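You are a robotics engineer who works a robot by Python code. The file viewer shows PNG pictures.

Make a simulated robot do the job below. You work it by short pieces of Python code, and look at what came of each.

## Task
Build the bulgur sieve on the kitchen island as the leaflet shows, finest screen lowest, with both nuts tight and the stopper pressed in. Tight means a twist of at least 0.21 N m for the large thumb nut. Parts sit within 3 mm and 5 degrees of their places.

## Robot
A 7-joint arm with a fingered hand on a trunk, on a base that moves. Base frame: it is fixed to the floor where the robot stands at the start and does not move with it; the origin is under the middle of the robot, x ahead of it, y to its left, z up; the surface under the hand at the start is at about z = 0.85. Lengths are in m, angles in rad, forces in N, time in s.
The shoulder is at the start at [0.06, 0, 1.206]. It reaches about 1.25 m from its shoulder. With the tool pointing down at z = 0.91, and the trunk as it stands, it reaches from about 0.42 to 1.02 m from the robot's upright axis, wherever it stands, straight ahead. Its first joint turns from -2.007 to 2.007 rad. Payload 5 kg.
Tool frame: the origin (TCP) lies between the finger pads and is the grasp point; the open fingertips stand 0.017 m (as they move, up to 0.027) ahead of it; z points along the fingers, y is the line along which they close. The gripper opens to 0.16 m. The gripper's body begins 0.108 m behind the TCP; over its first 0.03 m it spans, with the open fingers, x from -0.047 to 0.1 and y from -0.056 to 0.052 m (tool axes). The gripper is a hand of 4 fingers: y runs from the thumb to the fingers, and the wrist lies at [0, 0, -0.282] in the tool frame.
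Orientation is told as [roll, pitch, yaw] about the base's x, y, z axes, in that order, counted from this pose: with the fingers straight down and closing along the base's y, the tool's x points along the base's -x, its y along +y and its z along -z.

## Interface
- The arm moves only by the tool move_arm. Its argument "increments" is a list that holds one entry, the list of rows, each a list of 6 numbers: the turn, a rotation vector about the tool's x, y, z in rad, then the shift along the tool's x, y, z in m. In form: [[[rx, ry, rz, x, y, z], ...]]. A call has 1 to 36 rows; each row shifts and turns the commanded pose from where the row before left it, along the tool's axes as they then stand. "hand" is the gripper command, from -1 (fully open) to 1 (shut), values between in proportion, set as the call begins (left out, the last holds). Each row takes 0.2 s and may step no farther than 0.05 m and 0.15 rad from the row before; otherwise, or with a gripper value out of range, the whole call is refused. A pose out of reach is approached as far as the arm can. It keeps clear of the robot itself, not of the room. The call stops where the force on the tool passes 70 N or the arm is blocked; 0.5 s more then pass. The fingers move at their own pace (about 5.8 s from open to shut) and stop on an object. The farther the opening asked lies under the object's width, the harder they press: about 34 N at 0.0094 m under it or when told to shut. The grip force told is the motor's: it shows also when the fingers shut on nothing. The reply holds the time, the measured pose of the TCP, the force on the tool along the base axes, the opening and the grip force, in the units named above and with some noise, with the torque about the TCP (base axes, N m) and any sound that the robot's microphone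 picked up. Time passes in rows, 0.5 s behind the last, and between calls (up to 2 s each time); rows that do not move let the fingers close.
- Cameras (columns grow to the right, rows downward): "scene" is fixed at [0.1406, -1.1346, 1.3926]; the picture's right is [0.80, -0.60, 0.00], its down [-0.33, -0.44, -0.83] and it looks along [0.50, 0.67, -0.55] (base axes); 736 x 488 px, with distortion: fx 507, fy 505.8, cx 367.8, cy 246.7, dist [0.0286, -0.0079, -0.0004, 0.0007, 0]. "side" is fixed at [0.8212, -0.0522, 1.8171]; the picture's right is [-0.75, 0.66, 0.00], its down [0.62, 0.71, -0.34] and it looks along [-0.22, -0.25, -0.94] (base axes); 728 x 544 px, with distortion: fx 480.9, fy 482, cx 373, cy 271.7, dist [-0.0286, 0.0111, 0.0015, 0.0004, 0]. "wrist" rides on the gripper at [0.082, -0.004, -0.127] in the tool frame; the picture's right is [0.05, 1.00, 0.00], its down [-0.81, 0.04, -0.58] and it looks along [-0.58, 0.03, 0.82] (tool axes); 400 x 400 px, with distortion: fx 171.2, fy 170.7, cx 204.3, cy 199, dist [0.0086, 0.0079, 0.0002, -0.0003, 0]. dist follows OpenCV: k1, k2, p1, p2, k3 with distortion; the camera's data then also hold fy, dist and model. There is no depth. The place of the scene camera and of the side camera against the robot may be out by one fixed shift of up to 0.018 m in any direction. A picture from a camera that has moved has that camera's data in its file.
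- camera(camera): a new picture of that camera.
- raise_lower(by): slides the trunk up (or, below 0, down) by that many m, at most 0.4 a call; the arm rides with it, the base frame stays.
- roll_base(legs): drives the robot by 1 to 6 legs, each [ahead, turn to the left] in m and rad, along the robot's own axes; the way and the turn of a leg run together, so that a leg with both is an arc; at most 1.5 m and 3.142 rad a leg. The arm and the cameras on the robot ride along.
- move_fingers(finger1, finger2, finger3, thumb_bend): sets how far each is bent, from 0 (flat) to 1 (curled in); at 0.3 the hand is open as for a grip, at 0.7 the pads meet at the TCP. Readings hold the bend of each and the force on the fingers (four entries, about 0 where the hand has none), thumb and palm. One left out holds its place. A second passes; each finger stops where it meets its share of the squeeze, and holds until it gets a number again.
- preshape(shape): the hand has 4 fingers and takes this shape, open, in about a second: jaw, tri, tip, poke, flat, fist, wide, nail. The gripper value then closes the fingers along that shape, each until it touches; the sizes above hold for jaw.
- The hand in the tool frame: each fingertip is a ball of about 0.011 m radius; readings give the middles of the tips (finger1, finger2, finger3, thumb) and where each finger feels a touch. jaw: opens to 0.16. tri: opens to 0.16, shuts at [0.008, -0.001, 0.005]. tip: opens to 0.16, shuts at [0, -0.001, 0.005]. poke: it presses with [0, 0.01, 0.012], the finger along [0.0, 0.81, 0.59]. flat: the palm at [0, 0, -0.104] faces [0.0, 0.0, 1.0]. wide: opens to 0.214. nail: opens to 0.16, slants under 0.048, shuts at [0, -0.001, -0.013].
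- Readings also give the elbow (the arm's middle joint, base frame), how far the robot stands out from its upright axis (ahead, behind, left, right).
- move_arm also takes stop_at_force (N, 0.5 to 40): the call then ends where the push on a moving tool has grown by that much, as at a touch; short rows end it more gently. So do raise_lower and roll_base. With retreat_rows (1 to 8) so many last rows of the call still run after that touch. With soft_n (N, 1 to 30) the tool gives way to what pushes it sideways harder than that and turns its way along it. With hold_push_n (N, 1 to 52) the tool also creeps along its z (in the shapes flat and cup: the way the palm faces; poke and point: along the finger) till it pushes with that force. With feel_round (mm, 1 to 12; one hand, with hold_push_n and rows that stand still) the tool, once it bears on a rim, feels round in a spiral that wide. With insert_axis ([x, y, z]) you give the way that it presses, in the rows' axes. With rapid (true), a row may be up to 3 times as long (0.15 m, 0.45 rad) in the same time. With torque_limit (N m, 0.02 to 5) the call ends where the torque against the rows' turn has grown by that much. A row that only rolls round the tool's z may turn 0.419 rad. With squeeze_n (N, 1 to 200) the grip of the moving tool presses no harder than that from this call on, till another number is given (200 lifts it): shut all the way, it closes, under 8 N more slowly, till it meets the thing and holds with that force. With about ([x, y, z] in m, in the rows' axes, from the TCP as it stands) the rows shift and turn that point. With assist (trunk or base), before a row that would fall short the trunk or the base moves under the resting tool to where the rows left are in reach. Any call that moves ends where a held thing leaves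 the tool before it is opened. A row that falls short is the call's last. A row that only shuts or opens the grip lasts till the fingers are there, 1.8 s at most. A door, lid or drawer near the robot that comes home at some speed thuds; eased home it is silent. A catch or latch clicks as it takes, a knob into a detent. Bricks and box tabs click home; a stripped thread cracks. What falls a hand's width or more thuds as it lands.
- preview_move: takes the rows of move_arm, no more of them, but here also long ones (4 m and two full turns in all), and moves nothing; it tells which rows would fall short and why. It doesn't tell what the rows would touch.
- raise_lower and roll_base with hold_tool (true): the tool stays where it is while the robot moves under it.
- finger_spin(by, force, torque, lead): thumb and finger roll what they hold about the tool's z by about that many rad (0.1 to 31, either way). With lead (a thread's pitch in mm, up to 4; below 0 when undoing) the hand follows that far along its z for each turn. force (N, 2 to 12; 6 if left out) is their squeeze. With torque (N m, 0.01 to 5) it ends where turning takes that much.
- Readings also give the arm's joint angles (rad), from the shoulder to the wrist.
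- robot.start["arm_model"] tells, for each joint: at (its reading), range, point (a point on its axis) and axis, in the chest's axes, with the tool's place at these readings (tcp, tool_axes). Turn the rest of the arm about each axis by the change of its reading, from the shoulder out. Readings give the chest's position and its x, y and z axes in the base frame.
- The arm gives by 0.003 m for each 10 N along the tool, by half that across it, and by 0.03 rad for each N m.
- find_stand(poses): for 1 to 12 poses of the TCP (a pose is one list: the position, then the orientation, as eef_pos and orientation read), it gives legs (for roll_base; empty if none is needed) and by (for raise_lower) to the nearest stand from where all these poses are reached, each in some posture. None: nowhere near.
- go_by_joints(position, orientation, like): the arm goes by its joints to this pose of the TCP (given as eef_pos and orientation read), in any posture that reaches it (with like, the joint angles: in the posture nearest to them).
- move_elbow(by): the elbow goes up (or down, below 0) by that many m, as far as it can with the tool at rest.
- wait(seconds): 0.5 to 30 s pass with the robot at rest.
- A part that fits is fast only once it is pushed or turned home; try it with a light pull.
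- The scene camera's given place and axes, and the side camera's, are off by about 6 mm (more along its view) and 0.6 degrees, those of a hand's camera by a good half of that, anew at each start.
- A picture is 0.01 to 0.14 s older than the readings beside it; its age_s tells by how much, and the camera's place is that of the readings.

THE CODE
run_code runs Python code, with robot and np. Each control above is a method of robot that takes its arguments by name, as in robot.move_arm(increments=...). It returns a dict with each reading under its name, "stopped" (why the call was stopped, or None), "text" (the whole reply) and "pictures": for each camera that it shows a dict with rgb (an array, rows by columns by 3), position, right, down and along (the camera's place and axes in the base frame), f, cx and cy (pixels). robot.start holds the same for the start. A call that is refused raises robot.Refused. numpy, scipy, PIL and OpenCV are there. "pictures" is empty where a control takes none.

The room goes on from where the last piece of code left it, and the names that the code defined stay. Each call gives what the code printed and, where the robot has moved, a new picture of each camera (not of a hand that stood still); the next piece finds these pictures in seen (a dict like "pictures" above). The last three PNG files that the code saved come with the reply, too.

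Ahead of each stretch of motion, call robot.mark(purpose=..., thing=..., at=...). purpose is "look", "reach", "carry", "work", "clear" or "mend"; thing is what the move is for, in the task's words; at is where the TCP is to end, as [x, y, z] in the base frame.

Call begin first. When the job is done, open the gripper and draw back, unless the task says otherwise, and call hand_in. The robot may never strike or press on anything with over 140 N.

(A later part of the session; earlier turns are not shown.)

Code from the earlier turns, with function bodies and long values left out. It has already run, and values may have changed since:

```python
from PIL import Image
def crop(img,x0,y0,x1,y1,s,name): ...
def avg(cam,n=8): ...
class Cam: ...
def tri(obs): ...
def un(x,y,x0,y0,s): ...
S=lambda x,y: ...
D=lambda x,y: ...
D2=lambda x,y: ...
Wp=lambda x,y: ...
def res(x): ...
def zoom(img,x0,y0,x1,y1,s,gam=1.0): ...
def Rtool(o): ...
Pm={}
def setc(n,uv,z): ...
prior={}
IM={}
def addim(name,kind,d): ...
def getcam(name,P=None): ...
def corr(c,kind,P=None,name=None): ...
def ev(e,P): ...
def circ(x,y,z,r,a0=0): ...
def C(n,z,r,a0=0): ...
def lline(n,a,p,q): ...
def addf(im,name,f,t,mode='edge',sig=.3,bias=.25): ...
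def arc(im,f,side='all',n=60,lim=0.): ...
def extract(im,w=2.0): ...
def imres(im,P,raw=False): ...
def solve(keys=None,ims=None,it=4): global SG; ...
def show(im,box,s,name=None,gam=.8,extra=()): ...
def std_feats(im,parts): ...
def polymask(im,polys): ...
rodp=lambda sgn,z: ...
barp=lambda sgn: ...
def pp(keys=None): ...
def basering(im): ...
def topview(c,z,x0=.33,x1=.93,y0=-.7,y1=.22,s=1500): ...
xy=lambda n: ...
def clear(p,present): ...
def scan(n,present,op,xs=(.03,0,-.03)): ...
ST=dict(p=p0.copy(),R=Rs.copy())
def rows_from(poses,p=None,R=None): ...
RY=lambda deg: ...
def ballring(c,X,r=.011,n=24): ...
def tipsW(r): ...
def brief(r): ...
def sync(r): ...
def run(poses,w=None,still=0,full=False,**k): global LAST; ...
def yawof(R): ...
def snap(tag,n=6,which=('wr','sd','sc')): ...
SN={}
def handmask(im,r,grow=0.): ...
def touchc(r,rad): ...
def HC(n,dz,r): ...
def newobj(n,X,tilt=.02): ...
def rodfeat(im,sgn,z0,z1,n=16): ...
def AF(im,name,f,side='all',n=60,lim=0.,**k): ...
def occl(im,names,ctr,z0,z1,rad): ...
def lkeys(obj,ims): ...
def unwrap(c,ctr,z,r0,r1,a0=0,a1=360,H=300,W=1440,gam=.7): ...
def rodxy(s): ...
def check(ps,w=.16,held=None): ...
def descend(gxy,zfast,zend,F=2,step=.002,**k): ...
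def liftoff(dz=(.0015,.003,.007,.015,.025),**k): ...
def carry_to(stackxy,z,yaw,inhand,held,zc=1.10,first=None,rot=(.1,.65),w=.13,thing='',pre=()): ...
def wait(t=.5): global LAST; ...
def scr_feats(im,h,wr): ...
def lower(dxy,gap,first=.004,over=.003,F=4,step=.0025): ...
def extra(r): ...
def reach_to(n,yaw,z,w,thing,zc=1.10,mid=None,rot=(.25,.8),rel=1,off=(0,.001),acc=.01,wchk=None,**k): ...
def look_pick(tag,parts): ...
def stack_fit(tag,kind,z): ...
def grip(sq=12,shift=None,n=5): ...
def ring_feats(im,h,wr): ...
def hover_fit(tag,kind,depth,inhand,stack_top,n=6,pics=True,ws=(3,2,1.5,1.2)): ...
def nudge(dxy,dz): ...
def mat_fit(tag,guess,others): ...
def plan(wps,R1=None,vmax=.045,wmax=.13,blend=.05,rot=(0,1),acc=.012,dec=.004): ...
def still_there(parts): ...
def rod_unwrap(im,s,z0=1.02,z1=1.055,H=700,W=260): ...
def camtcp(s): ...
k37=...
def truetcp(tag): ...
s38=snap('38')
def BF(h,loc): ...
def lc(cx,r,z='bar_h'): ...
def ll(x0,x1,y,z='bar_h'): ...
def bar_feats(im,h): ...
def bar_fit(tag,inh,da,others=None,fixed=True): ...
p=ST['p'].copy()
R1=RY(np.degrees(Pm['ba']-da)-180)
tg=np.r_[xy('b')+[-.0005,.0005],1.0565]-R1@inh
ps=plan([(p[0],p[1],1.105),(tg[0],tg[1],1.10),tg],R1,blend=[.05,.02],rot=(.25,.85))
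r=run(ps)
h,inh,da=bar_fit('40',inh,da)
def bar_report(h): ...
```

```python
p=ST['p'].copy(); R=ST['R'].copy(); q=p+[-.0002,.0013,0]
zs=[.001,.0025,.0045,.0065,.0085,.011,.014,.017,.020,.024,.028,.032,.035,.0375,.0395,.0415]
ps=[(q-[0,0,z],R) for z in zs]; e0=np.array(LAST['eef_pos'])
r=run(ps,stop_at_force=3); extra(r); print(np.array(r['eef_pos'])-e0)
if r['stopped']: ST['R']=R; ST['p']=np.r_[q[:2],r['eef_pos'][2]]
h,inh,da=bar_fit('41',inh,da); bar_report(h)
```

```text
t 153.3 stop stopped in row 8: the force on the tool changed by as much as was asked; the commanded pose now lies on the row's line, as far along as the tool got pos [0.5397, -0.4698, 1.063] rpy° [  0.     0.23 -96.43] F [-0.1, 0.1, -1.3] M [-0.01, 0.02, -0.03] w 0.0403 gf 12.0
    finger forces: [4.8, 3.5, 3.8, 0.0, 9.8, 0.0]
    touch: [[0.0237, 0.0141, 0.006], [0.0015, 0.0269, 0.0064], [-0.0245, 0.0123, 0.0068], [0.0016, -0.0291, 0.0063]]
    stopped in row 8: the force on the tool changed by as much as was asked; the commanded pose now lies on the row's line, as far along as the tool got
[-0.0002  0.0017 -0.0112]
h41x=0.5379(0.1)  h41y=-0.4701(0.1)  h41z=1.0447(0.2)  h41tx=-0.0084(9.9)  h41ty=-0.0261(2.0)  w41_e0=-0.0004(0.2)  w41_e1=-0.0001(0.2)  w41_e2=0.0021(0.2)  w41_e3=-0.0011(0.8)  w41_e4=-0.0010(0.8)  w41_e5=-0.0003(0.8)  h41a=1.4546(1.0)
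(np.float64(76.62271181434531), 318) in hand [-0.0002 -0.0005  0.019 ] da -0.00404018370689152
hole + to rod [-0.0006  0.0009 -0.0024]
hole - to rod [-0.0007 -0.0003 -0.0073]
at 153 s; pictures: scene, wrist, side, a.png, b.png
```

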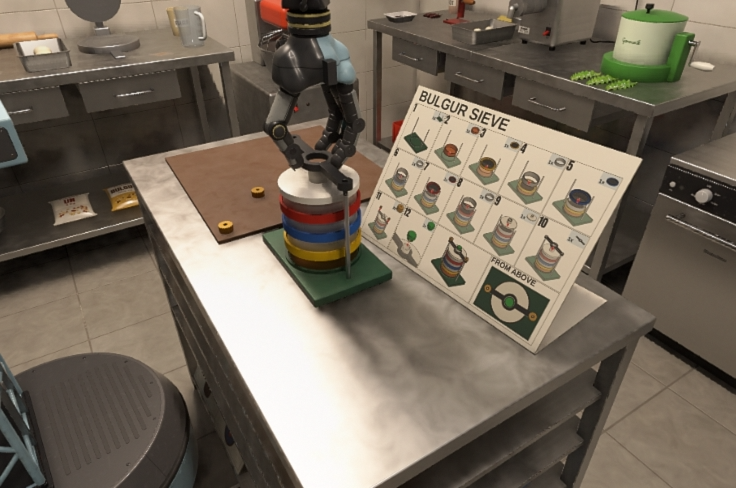

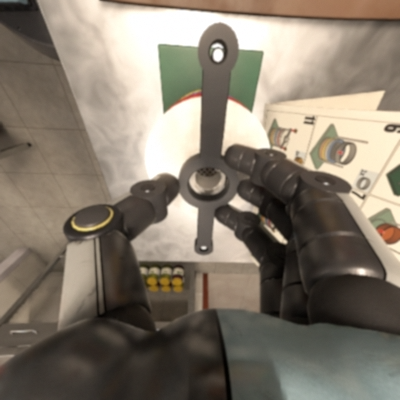

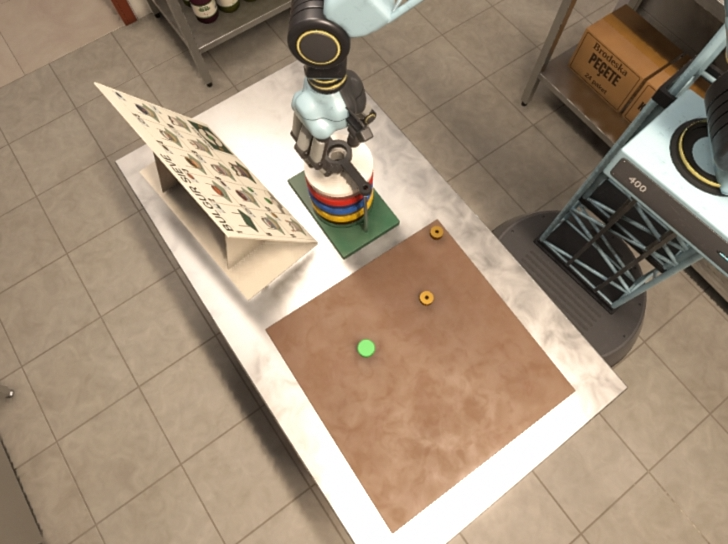

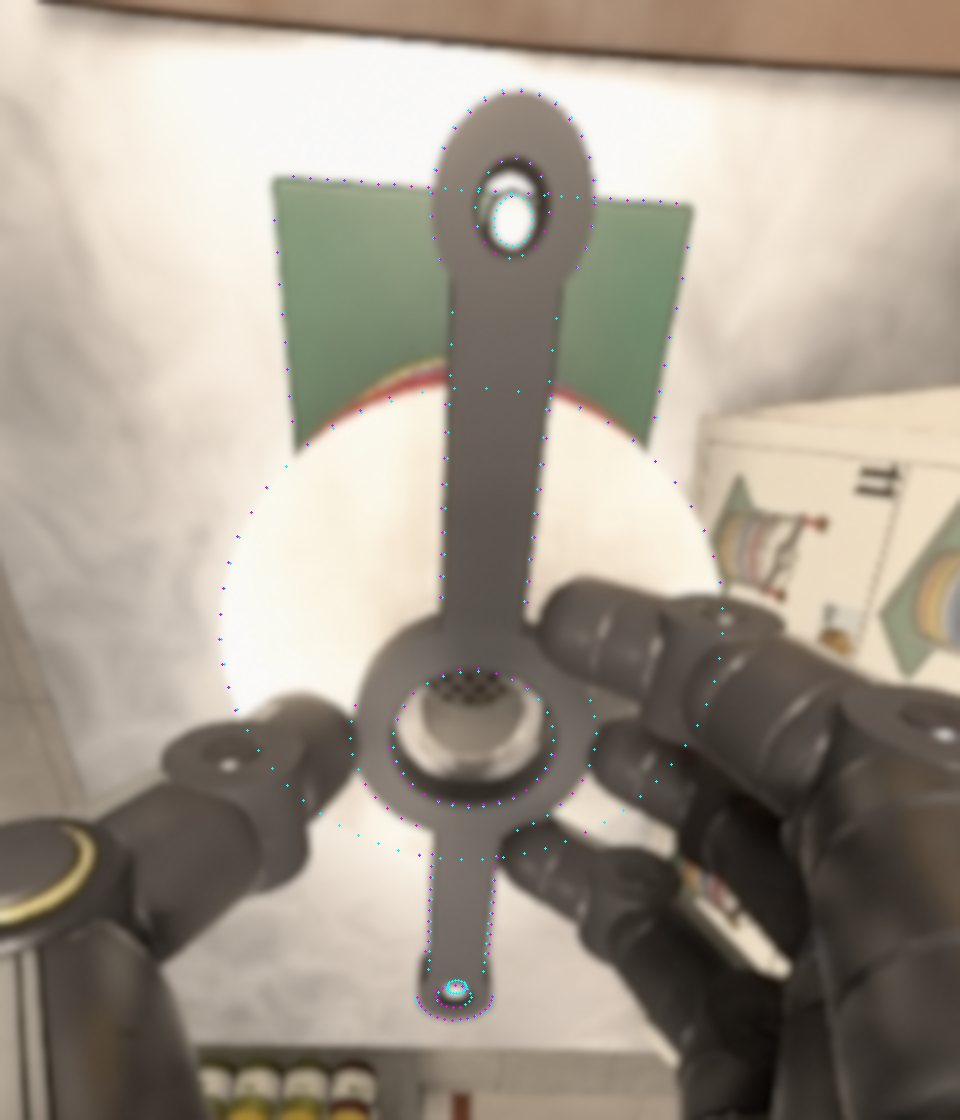

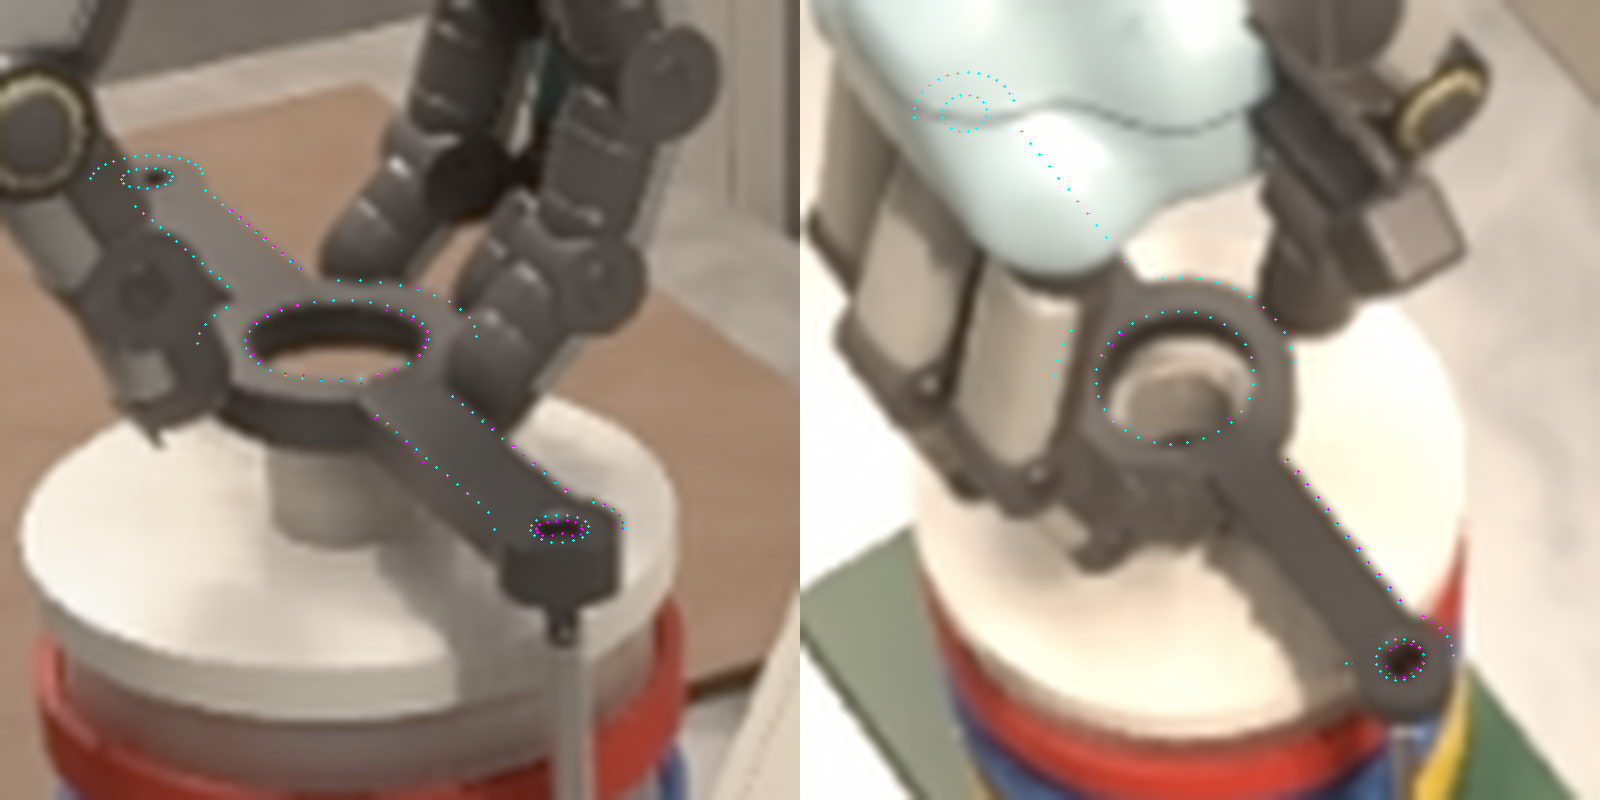

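```python
p=ST['p'].copy(); R=ST['R'].copy(); q=p+[.0003,-.0007,0]
zs=[.001,.003,.0055,.008,.011,.015,.019,.023,.026,.028,.030,.0315]
ps=[(q-[0,0,z],R) for z in zs]; e0=np.array(LAST['eef_pos'])
r=run(ps,stop_at_force=4); extra(r); print(np.array(r['eef_pos'])-e0)
if r['stopped']: ST['R']=R; ST['p']=np.r_[q[:2],r['eef_pos'][2]]
h,inh,da=bar_fit('42',inh,da); bar_report(h)
```

```text
t 156.3 stop stopped in row 12: the force on the tool changed by as much as was asked; the commanded pose now lies on the row's line, as far along as the tool got pos [0.5396, -0.47, 1.0368] rpy° [  0.06   0.11 -96.43] F [0.0, 0.2, 2.0] M [-0.04, -0.01, 0.0] w 0.0407 gf 12.0
    finger forces: [4.6, 4.0, 4.3, 0.0, 9.7, 0.0]
    touch: [[0.0244, 0.0145, 0.0074], [0.0005, 0.0282, 0.0076], [-0.0245, 0.0119, 0.0072], [0.0008, -0.0287, 0.0063]]
    stopped in row 12: the force on the tool changed by as much as was asked; the commanded pose now lies on the row's line, as far along as the tool got
[-0.0001 -0.0002 -0.0262]
h42x=0.5387(0.1)  h42y=-0.4709(0.2)  h42z=1.0181(0.2)  h42tx=-0.0147(10.8)  h42ty=-0.0034(2.8)  w42_e0=-0.0008(0.2)  w42_e1=-0.0009(0.2)  w42_e2=0.0006(0.2)  w42_e3=-0.0009(0.8)  w42_e4=-0.0006(0.9)  w42_e5=-0.0007(0.8)  h42a=1.4535(1.1)
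(np.float64(74.62900971487102), 249) in hand [-0.0004 -0.0007  0.0186] da -0.005077021761745515
hole + to rod [ 0.0004  0.0001 -0.0309]
hole - to rod [ 0.     -0.001  -0.0318]
at 156 s; pictures: scene, wrist, side, a.png, b.png
```

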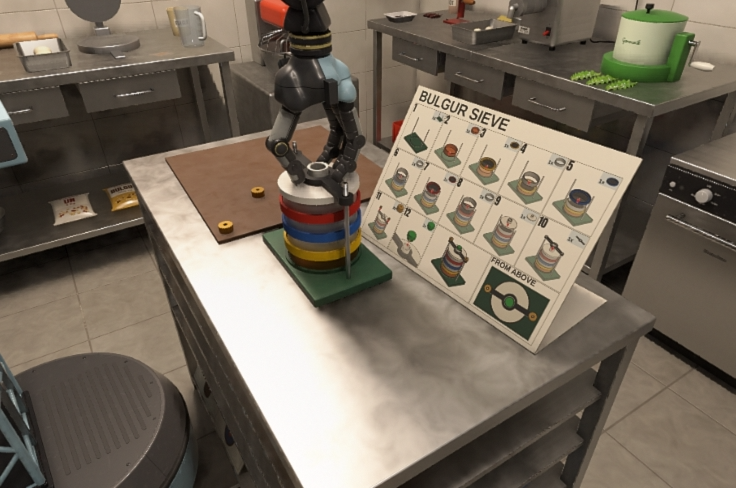

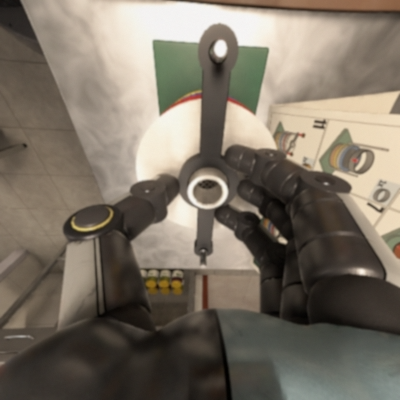

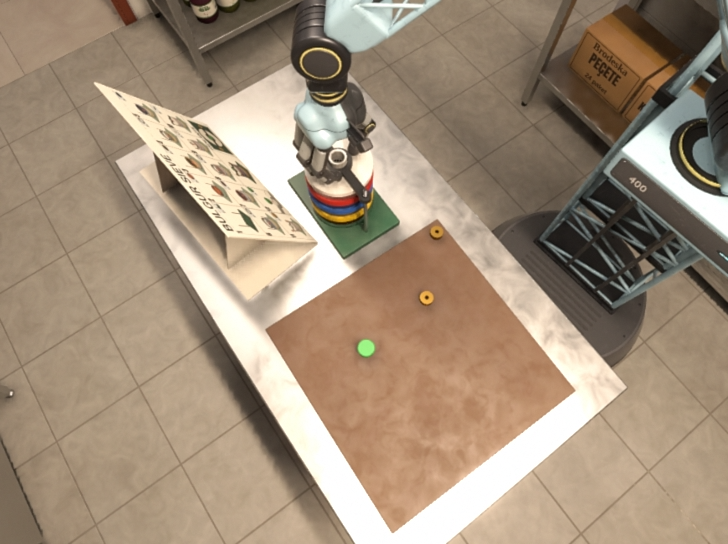

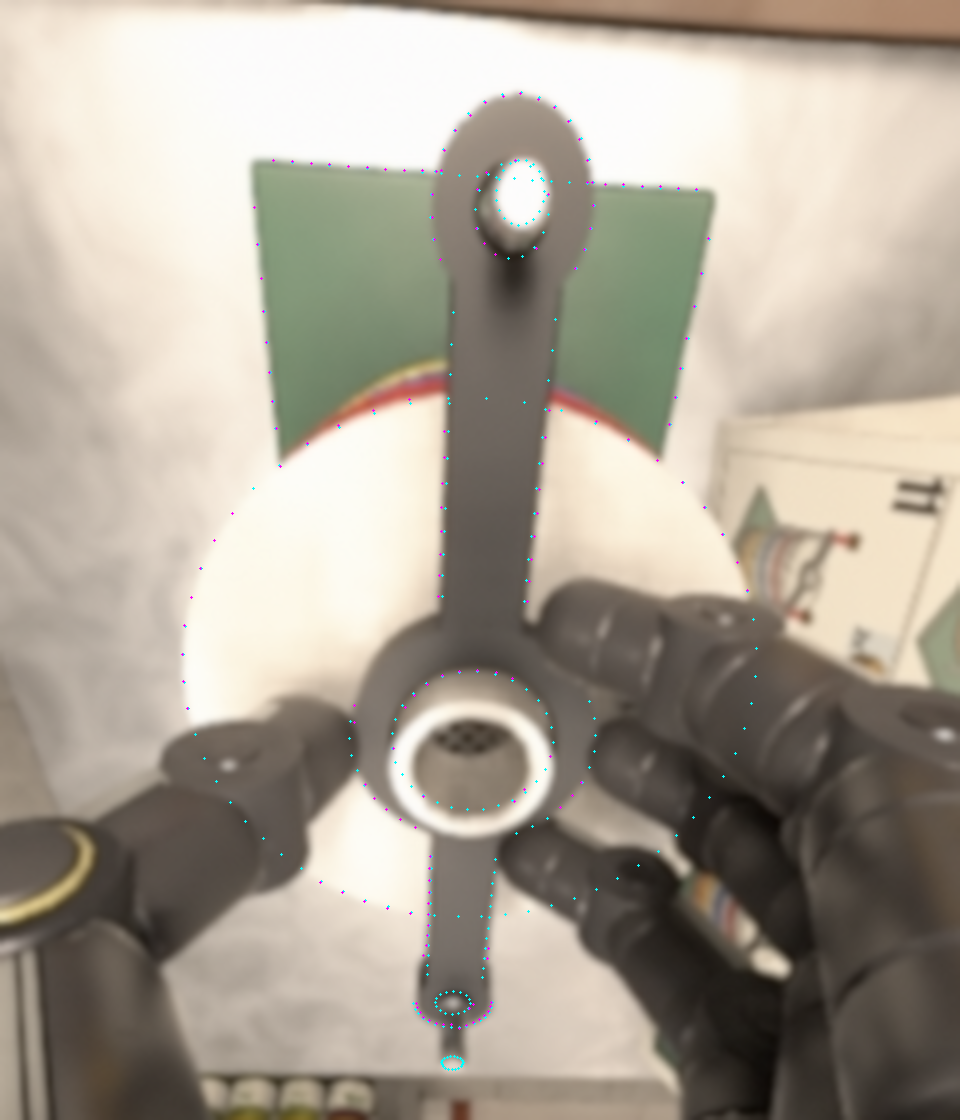

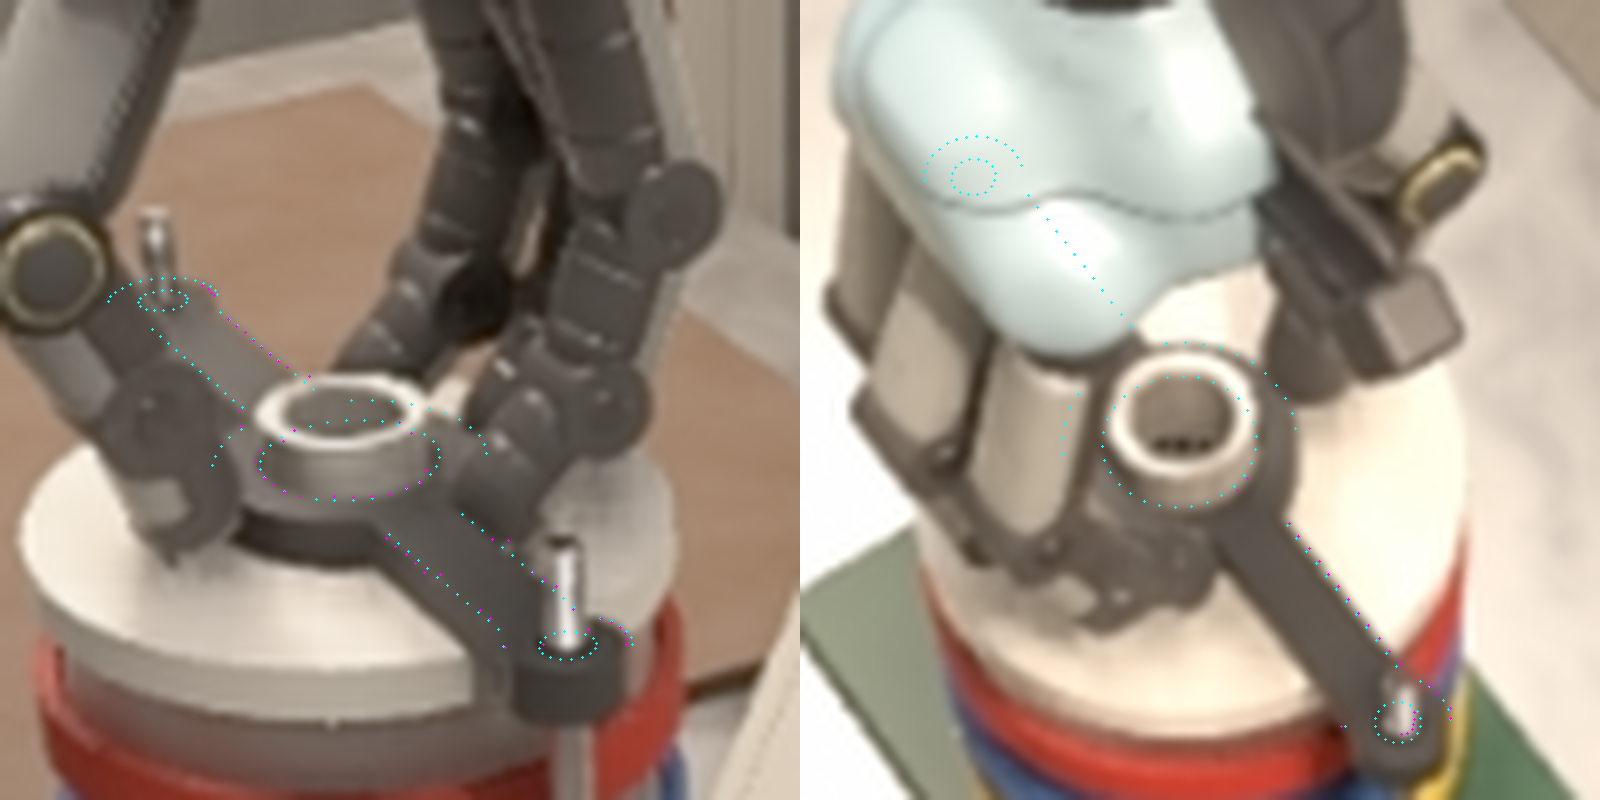

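```python
p=ST['p'].copy(); robot.mark(purpose='clear',thing='black clamp bar',at=[float(p[0]),float(p[1]),1.088])
r=run([(p,ST['R'])]+plan([(p[0],p[1],1.088)],dec=.015),w=.072); extra(r)
still_there(['stp','nA','nB'])
g=np.r_[xy('nB'),.898]+ST['R']@[0,.0005,0]
robot.mark(purpose='reach',thing='first large thumb nut',at=[float(g[0]),float(g[1]),.879])
r=robot.preshape(shape='tip'); LAST=r; brief(r); print(r['fingertips'])
ps=plan([(.548,-.29,1.088),(g[0],g[1],1.0),g],blend=[.06,.05])
r=run(ps,w=.042,full=True)
s43=snap('43'); look_pick('43',['nB','nA','stp']); print(ST['R'].T@(np.r_[xy('nB'),Pm['zm']]-truetcp('43')))
```

```text
t 158.7 stop None pos [0.5392, -0.4706, 1.0881] rpy° [  0.06   0.23 -96.43] F [0.2, 0.1, 0.3] M [0.01, -0.02, 0.01] w 0.0727 gf 0.1
    finger forces: [0.0, 0.0, 0.0, 0.1, 0.1, 0.0]
{'stp': array([0.1, 0.1]), 'nA': array([-0.1, -0.1]), 'nB': array([-0., -0.])}
t 159.6 stop None pos [0.5391, -0.4705, 1.0877] rpy° [  0.06   0.23 -96.43] F [-0.6, -0.9, 0.2] M [0.03, -0.01, 0.01] w 0.1599 gf 0.0
[[0.0302, 0.118, -0.0101], [0.0006, 0.0896, 0.007], [-0.0297, 0.1215, -0.0114], [0.0001, -0.0905, 0.0057]]
clock: 163.4
eef_pos: [0.5557, -0.1853, 0.8981]
orientation: [0.001, 0.004, -1.683]
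force: [0.2, 0.1, -0.7]
moment: [-0.02, 0.05, -0.03]
grip_width: 0.042
grasp_force: 0.1
shape: tip
bend: [0.04, 0.6, 0.01, 0.59]
finger forces: [0.0, 0.0, 0.0, 0.0, 0.1, 0.0]
fingertips: [[0.0294, 0.1206, -0.0106], [-0.0002, 0.0307, 0.006], [-0.0302, 0.1249, -0.0157], [-0.0001, -0.034, 0.0038]]
joint angles: [0.414, 0.611, 0.063, 2.157, -0.089, 0.375, -0.164]
elbow: [0.3545, -0.1294, 1.5907]
joints allow a turn about the tool's z of: [4.363, -3.84]
trunk travel left (down, up): [-0.563, 0.427]
robot x, y, heading: [0.0006, -0.0003, 0.002]
stands out: [0.696, 0.31, 0.35, 0.35]
chest position: [0.0012, 0.0003, 1.2082]
chest axes: [[1.0, 0.0, -0.0002], [0.0, 1.0, 0.0001], [0.0002, -0.0001, 1.0]]
w43_e0=-0.0007(0.2)  w43_e1=0.0012(0.5)  w43_e2=-0.0009(0.9)  w43_e3=0.0003(1.0)  w43_e4=0.0001(1.0)  w43_e5=-0.0001(1.0)
[ 0.0013 -0.0024  0.0379]
at 163 s; pictures: scene, wrist, side, a.png
```

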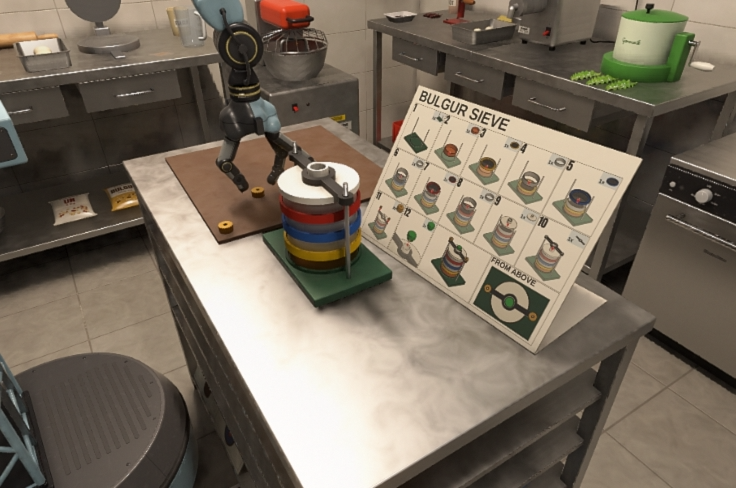

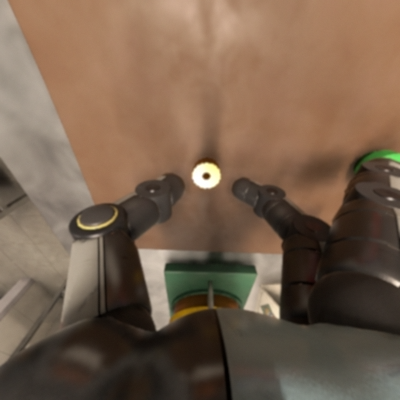

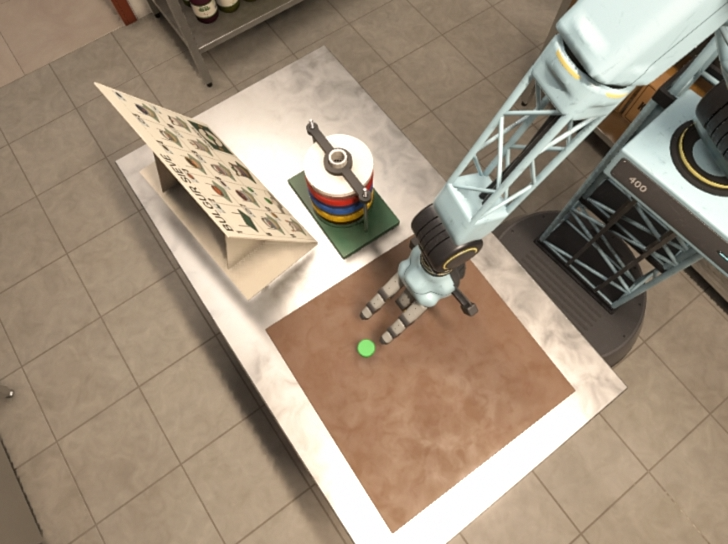

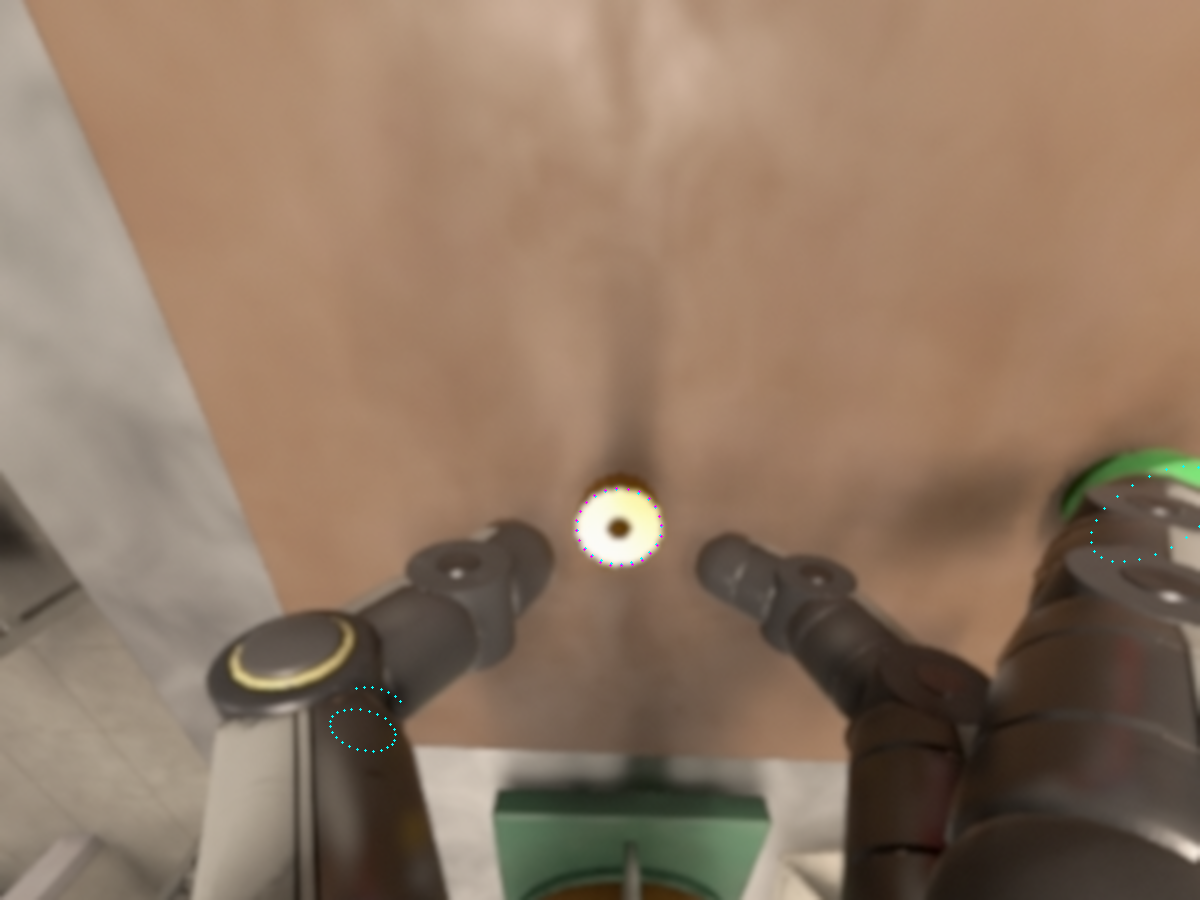

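```python
d=np.r_[xy('nB'),Pm['zm']]-(truetcp('43')+np.array(LAST['eef_pos']))/2; print(d)
r=descend(ST['p'][:2]+d[:2],.884,.873,step=.0015); extra(r)
def nut_in_hand(tag,guess=(0,0,.019),n=8,zsig=.003):
    s=snap(tag,n); im='w'+tag; addim(im,'wr',s['wr']); Rt=Rtool(s['r']['orientation']); h='n'+tag
    newobj(h,truetcp(tag)+Rt@np.array(guess),.06); prior[h+'z']=(Pm[h+'z'],zsig)
    f=HC(h,'nut_h','nut_r'); t=arc(im,f,'all',40); ta=np.arctan2(Rt[1,0],Rt[0,0])
    addf(im,'T',f,t[abs(np.sin(t-ta))<.97],bias=.4); AF(im,'H',HC(h,'nut_h',.0035),n=16,bias=.8); AF(im,'B',HC(h,0,'nut_r'),'near',40,.25,sig=.4,bias=.5)
    for w in(3,2,1.5): extract(im,w); c=solve(lkeys([h],[]),[im],it=2)
    pp(lkeys([h],[])); v=Rt.T@(np.r_[xy(h),Pm[h+'z']]-truetcp(tag)); print(c,'nut bottom centre in hand',v); return v
v=nut_in_hand('44',zsig=.0007); show('w44',(150,140,270,230),9,'a.png');
```

```text
[-0.0016  0.0013 -0.0381]
t 165.6 stop stopped in row 9: the force on the tool changed by as much as was asked; the commanded pose now lies on the row's line, as far along as the tool got pos [0.5544, -0.1846, 0.8777] rpy° [  0.06   0.23 -96.43] F [-0.4, 0.8, 0.1] M [0.01, -0.01, 0.01] w 0.0432 gf 0.0
    finger forces: [0.1, 0.5, 0.1, 0.0, 0.0, 0.1]
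    touch: [-, [-0.004, 0.0295, 0.0181], -, -]
    stopped in row 9: the force on the tool changed by as much as was asked; the commanded pose now lies on the row's line, as far along as the tool got
n44x=0.5555(0.3)  n44y=-0.1853(0.5)  n44z=0.8588(0.7)  n44tx=-0.0107(20.8)  n44ty=0.0164(27.6)
(np.float64(6.019030670693082), 64) nut bottom centre in hand [-0.0002  0.0002  0.0189]
at 166 s; pictures: scene, wrist, side, a.png
```

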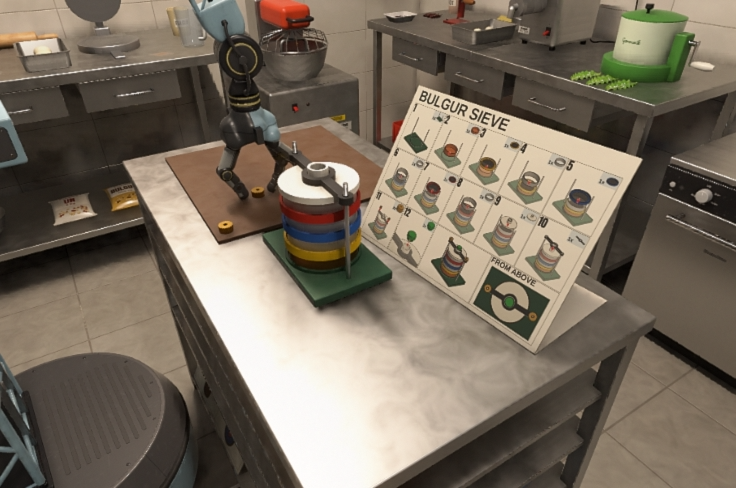

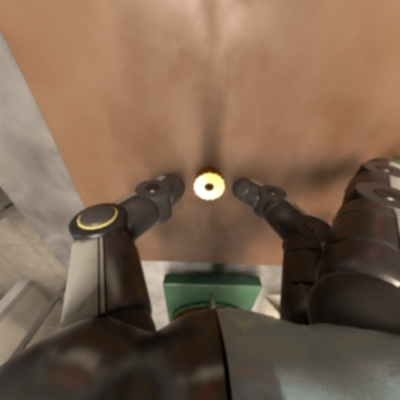

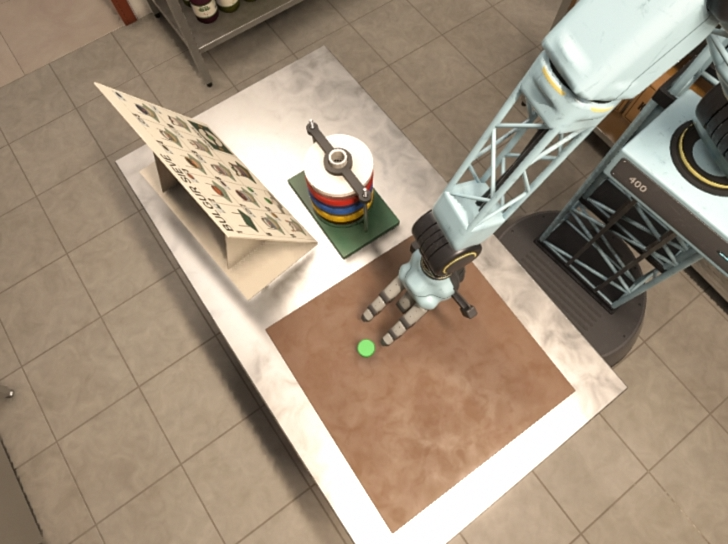

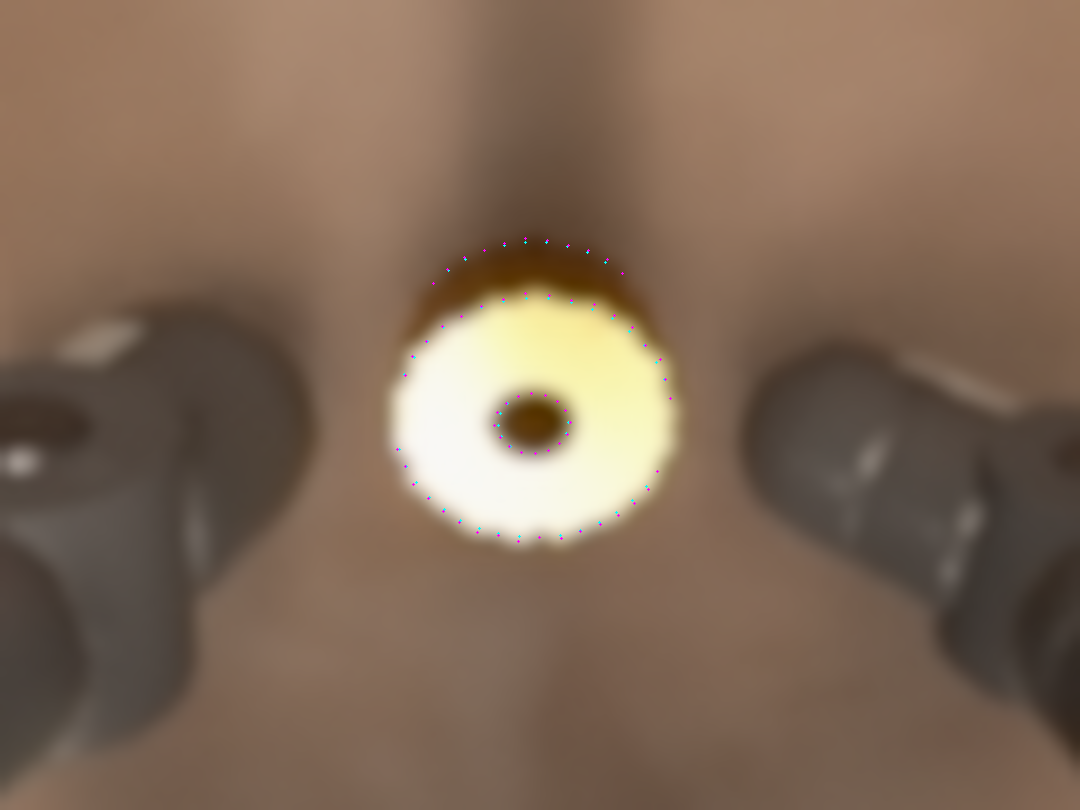

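```python
r=run([],w=0,still=1,squeeze_n=9); extra(r); print(r['fingertips'])
if min(r['finger forces'][1],r['finger forces'][4])>4:
    robot.mark(purpose='carry',thing='first large thumb nut',at=[*map(float,rodxy('-')),1.068])
    r=liftoff(dz=(.003,.008,.016,.024)); extra(r); print(r['fingertips'])
v=nut_in_hand('45',zsig=.0007); a=show('w45',(150,140,270,230),7)
Image.fromarray(np.hstack([a,zoom(SN['45']['sc']['rgb'],230,155,290,200,14,.7)])).save('a.png')
```

```text
t 167.5 stop None pos [0.5544, -0.1845, 0.8776] rpy° [  0.     0.23 -96.43] F [0.4, 1.3, 1.1] M [-0.03, 0.04, 0.0] w 0.0242 gf 9.3
    mean force: [-0.09, -0.04, 0.38]
    finger forces: [0.0, 7.4, 0.0, 0.0, 8.1, 0.1]
    touch: [-, [0.0004, 0.0118, 0.0058], -, [0.0007, -0.0156, 0.0061]]
[[0.0305, 0.1099, -0.0033], [-0.0005, 0.021, 0.0061], [-0.0303, 0.1096, -0.0032], [0.0, -0.0256, 0.0039]]
t 168.7 stop None pos [0.553, -0.1844, 0.9031] rpy° [  0.06   0.23 -96.43] F [-0.4, 0.7, -1.3] M [-0.02, 0.0, -0.03] w 0.0242 gf 8.3
    finger forces: [0.0, 7.5, 0.0, 0.1, 7.5, 0.1]
    touch: [-, [0.0001, 0.0122, 0.0052], -, [0.0005, -0.0151, 0.005]]
[[0.0301, 0.0938, 0.0039], [-0.0005, 0.021, 0.0061], [-0.0301, 0.0939, 0.0038], [0.0, -0.0256, 0.0039]]
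n45x=0.5535(0.3)  n45y=-0.1852(0.5)  n45z=0.8851(0.7)  n45tx=-0.0126(20.7)  n45ty=0.0283(28.7)
(np.float64(5.686863696214655), 63) nut bottom centre in hand [-0.0003 -0.0006  0.0189]
at 169 s; pictures: scene, wrist, side, a.png
```

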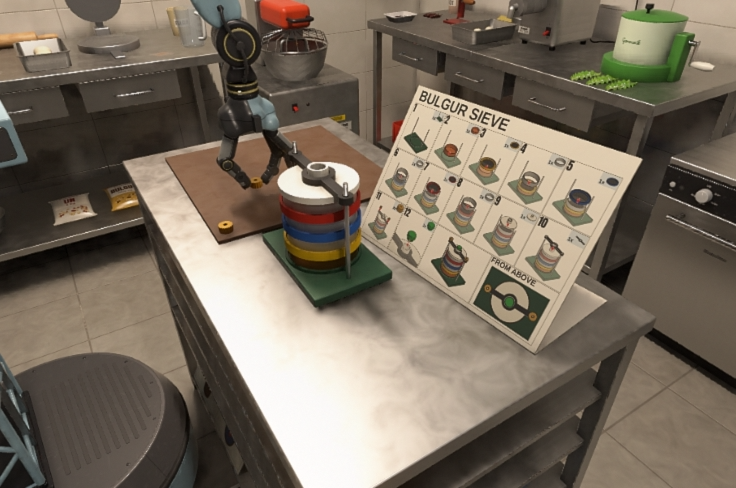

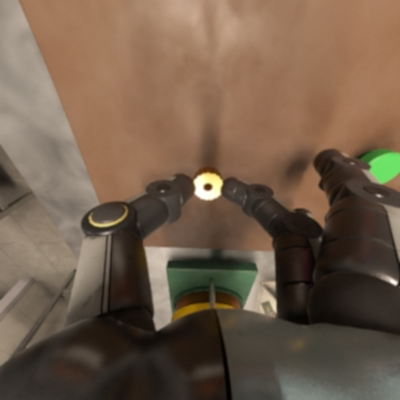

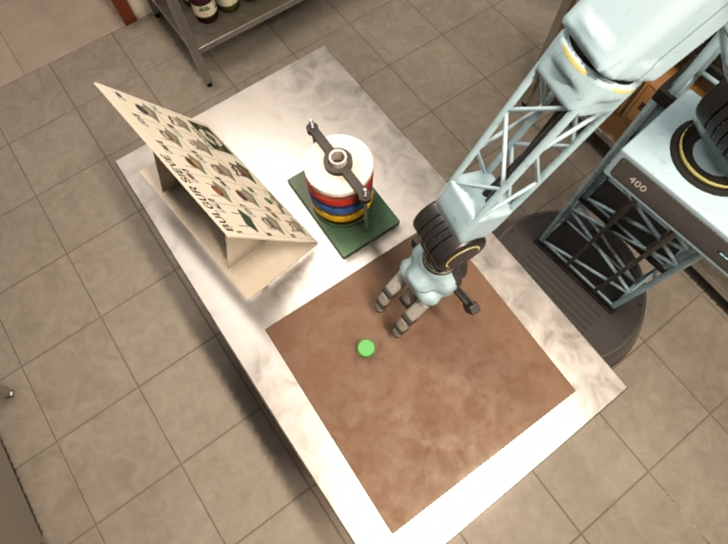

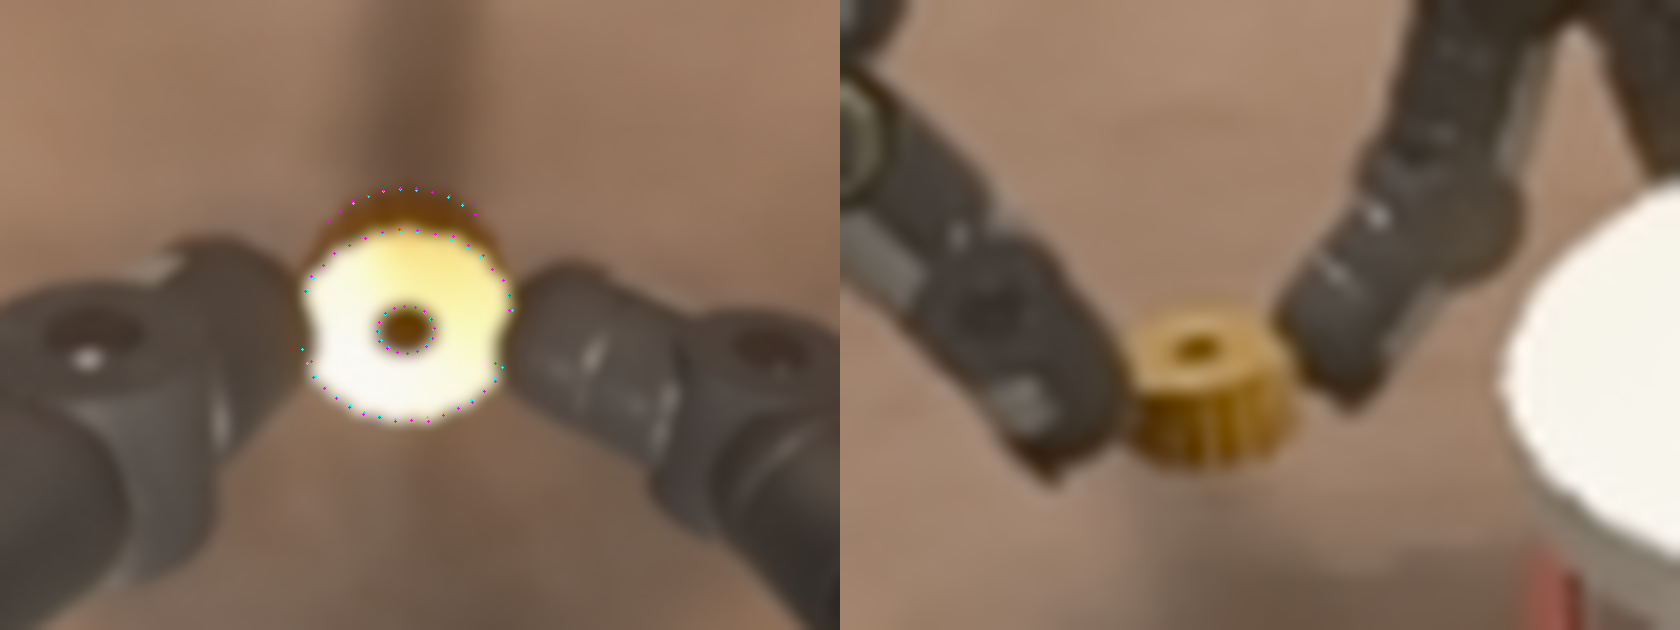

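```python
def nut_fit(tag,inh,s_rod,n=8,pics=True,zsig=.001,tilt=.06):
    s=snap(tag,n); h='n'+tag; ims=['w'+tag,'sc'+tag,'sd'+tag]
    for k,im in zip(('wr','sc','sd'),ims): addim(im,k,s[k]); handmask(im,s['r'],-.004)
    w=ims[0]; Rt=Rtool(s['r']['orientation'])
    for j in range(3): prior[w+'_e%d'%j]=(0,.0009)
    std_feats(w,['base']); occl(w,['be'],xy('b'),.87,1.017,.069); AF(w,'lidT',HC(k37,'lid_h','lid_r'),bias=.5,sig=.4); AF(w,'neckI',HC(k37,'neck_h','neck_ri'),n=24,bias=.5)
    rodfeat(w,s_rod,.02,.14,16); occl(w,['rod'],xy('b'),.87,1.017,.069)
    X=truetcp(tag)+Rt@inh; occl(w,['be','lidT','rod'],X[:2],X[2]-.03,X[2]+.014,.014)
    for ww in(3,1.5): extract(w,ww); solve(lkeys([],[w]),[w],it=2)
    newobj(h,truetcp(tag)+Rt@inh,tilt); prior[h+'z']=(Pm[h+'z'],zsig); ks=lkeys([h],ims)
    for im in ims:
        AF(im,'T',HC(h,'nut_h','nut_r'),n=40,bias=.4,sig=.3 if im==w else .4); AF(im,'B',HC(h,0,'nut_r'),'near',40,.25,sig=.4,bias=.5)
    AF(w,'H',HC(h,'nut_h',.0035),n=16,bias=.8)
    for ww in(3,2,1.5):
        for im in ims: extract(im,ww if im==w else 1.3)
        c=solve(ks,ims,it=2)
    pp(ks); v=Rt.T@(np.r_[xy(h),Pm[h+'z']]-truetcp(tag)); o=np.r_[xy(h)-rodxy(s_rod),Pm[h+'z']-1.0495]; print(c,'in hand',v,'nut bottom to rod top',o)
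    if pics:
        tt=np.linspace(0,2*np.pi,14); ex=[np.c_[rodxy(s_rod)[0]+.004*np.cos(tt),rodxy(s_rod)[1]+.004*np.sin(tt),np.full(14,z)] for z in(1.0495,1.03,1.0)]
        X=[Pm[h+'x'],Pm[h+'y'],Pm[h+'z']]; u=getcam(ims[1]).proj(X)[0].astype(int); q=getcam(ims[2]).proj(X)[0].astype(int)
        show(w,(90,0,330,270),4,'a.png',extra=ex); Image.fromarray(np.hstack([show(ims[1],(u[0]-30,u[1]-28,u[0]+30,u[1]+32),13,gam=.65,extra=ex),show(ims[2],(q[0]-30,q[1]-30,q[0]+30,q[1]+30),13,extra=ex)])).save('b.png')
    return v,o
p=ST['p'].copy(); tg=np.r_[rodxy('-')+[-.001,.0012],1.0565]-ST['R']@v
ps=plan([(p[0],p[1],.99),(.55,-.31,1.10),(tg[0],tg[1],1.10),tg],blend=[.05,.05,.02])
print([np.round(q,3) for q,_ in ps])
r=run(ps); extra(r); print(r['fingertips'],r["joints allow a turn about the tool's z of"])
v,o=nut_fit('46',v,'-')
```

```text
[array([ 0.554, -0.183,  0.908]), array([ 0.554, -0.183,  0.926]), array([ 0.554, -0.184,  0.956]), array([ 0.553, -0.197,  0.995]), array([ 0.552, -0.227,  1.028]), array([ 0.551, -0.261,  1.057]), array([ 0.55 , -0.296,  1.084]), array([ 0.547, -0.338,  1.098]), array([ 0.544, -0.379,  1.1  ]), array([ 0.54 , -0.416,  1.1  ]), array([ 0.537, -0.45 ,  1.1  ]), array([ 0.535, -0.48 ,  1.1  ]), array([ 0.532, -0.505,  1.1  ]), array([ 0.53 , -0.527,  1.1  ]), array([ 0.529, -0.545,  1.1  ]), array([ 0.528, -0.557,  1.093]), array([ 0.527, -0.56 ,  1.084]), array([ 0.527, -0.56 ,  1.078]), array([ 0.527, -0.56 ,  1.075])]
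t 172.8 stop None pos [0.5266, -0.5616, 1.0746] rpy° [  0.     0.23 -96.43] F [-0.4, -0.1, -0.6] M [0.0, -0.02, 0.01] w 0.024 gf 8.9
    finger forces: [0.0, 7.5, 0.1, 0.0, 7.5, 0.0]
    touch: [-, [0.0001, 0.0123, 0.0061], -, [0.0002, -0.015, 0.0041]]
[[0.0298, 0.0938, 0.0046], [-0.0005, 0.021, 0.0061], [-0.0301, 0.0939, 0.0038], [0.0, -0.0256, 0.0039]] [4.538, -2.967]
n46x=0.5249(0.3)  n46y=-0.5614(0.4)  n46z=1.0563(0.2)  n46tx=0.0119(19.7)  n46ty=-0.0042(23.3)  w46_e0=0.0000(0.2)  w46_e1=-0.0004(0.2)  w46_e2=0.0001(0.4)  w46_e3=-0.0002(0.9)  w46_e4=-0.0003(0.9)  w46_e5=-0.0005(0.9)
(np.float64(34.360104689392145), 185) in hand [ 0.0005 -0.0012  0.0178] nut bottom to rod top [-0.0029  0.0003  0.0068]
at 173 s; pictures: scene, wrist, side, a.png, b.png
```

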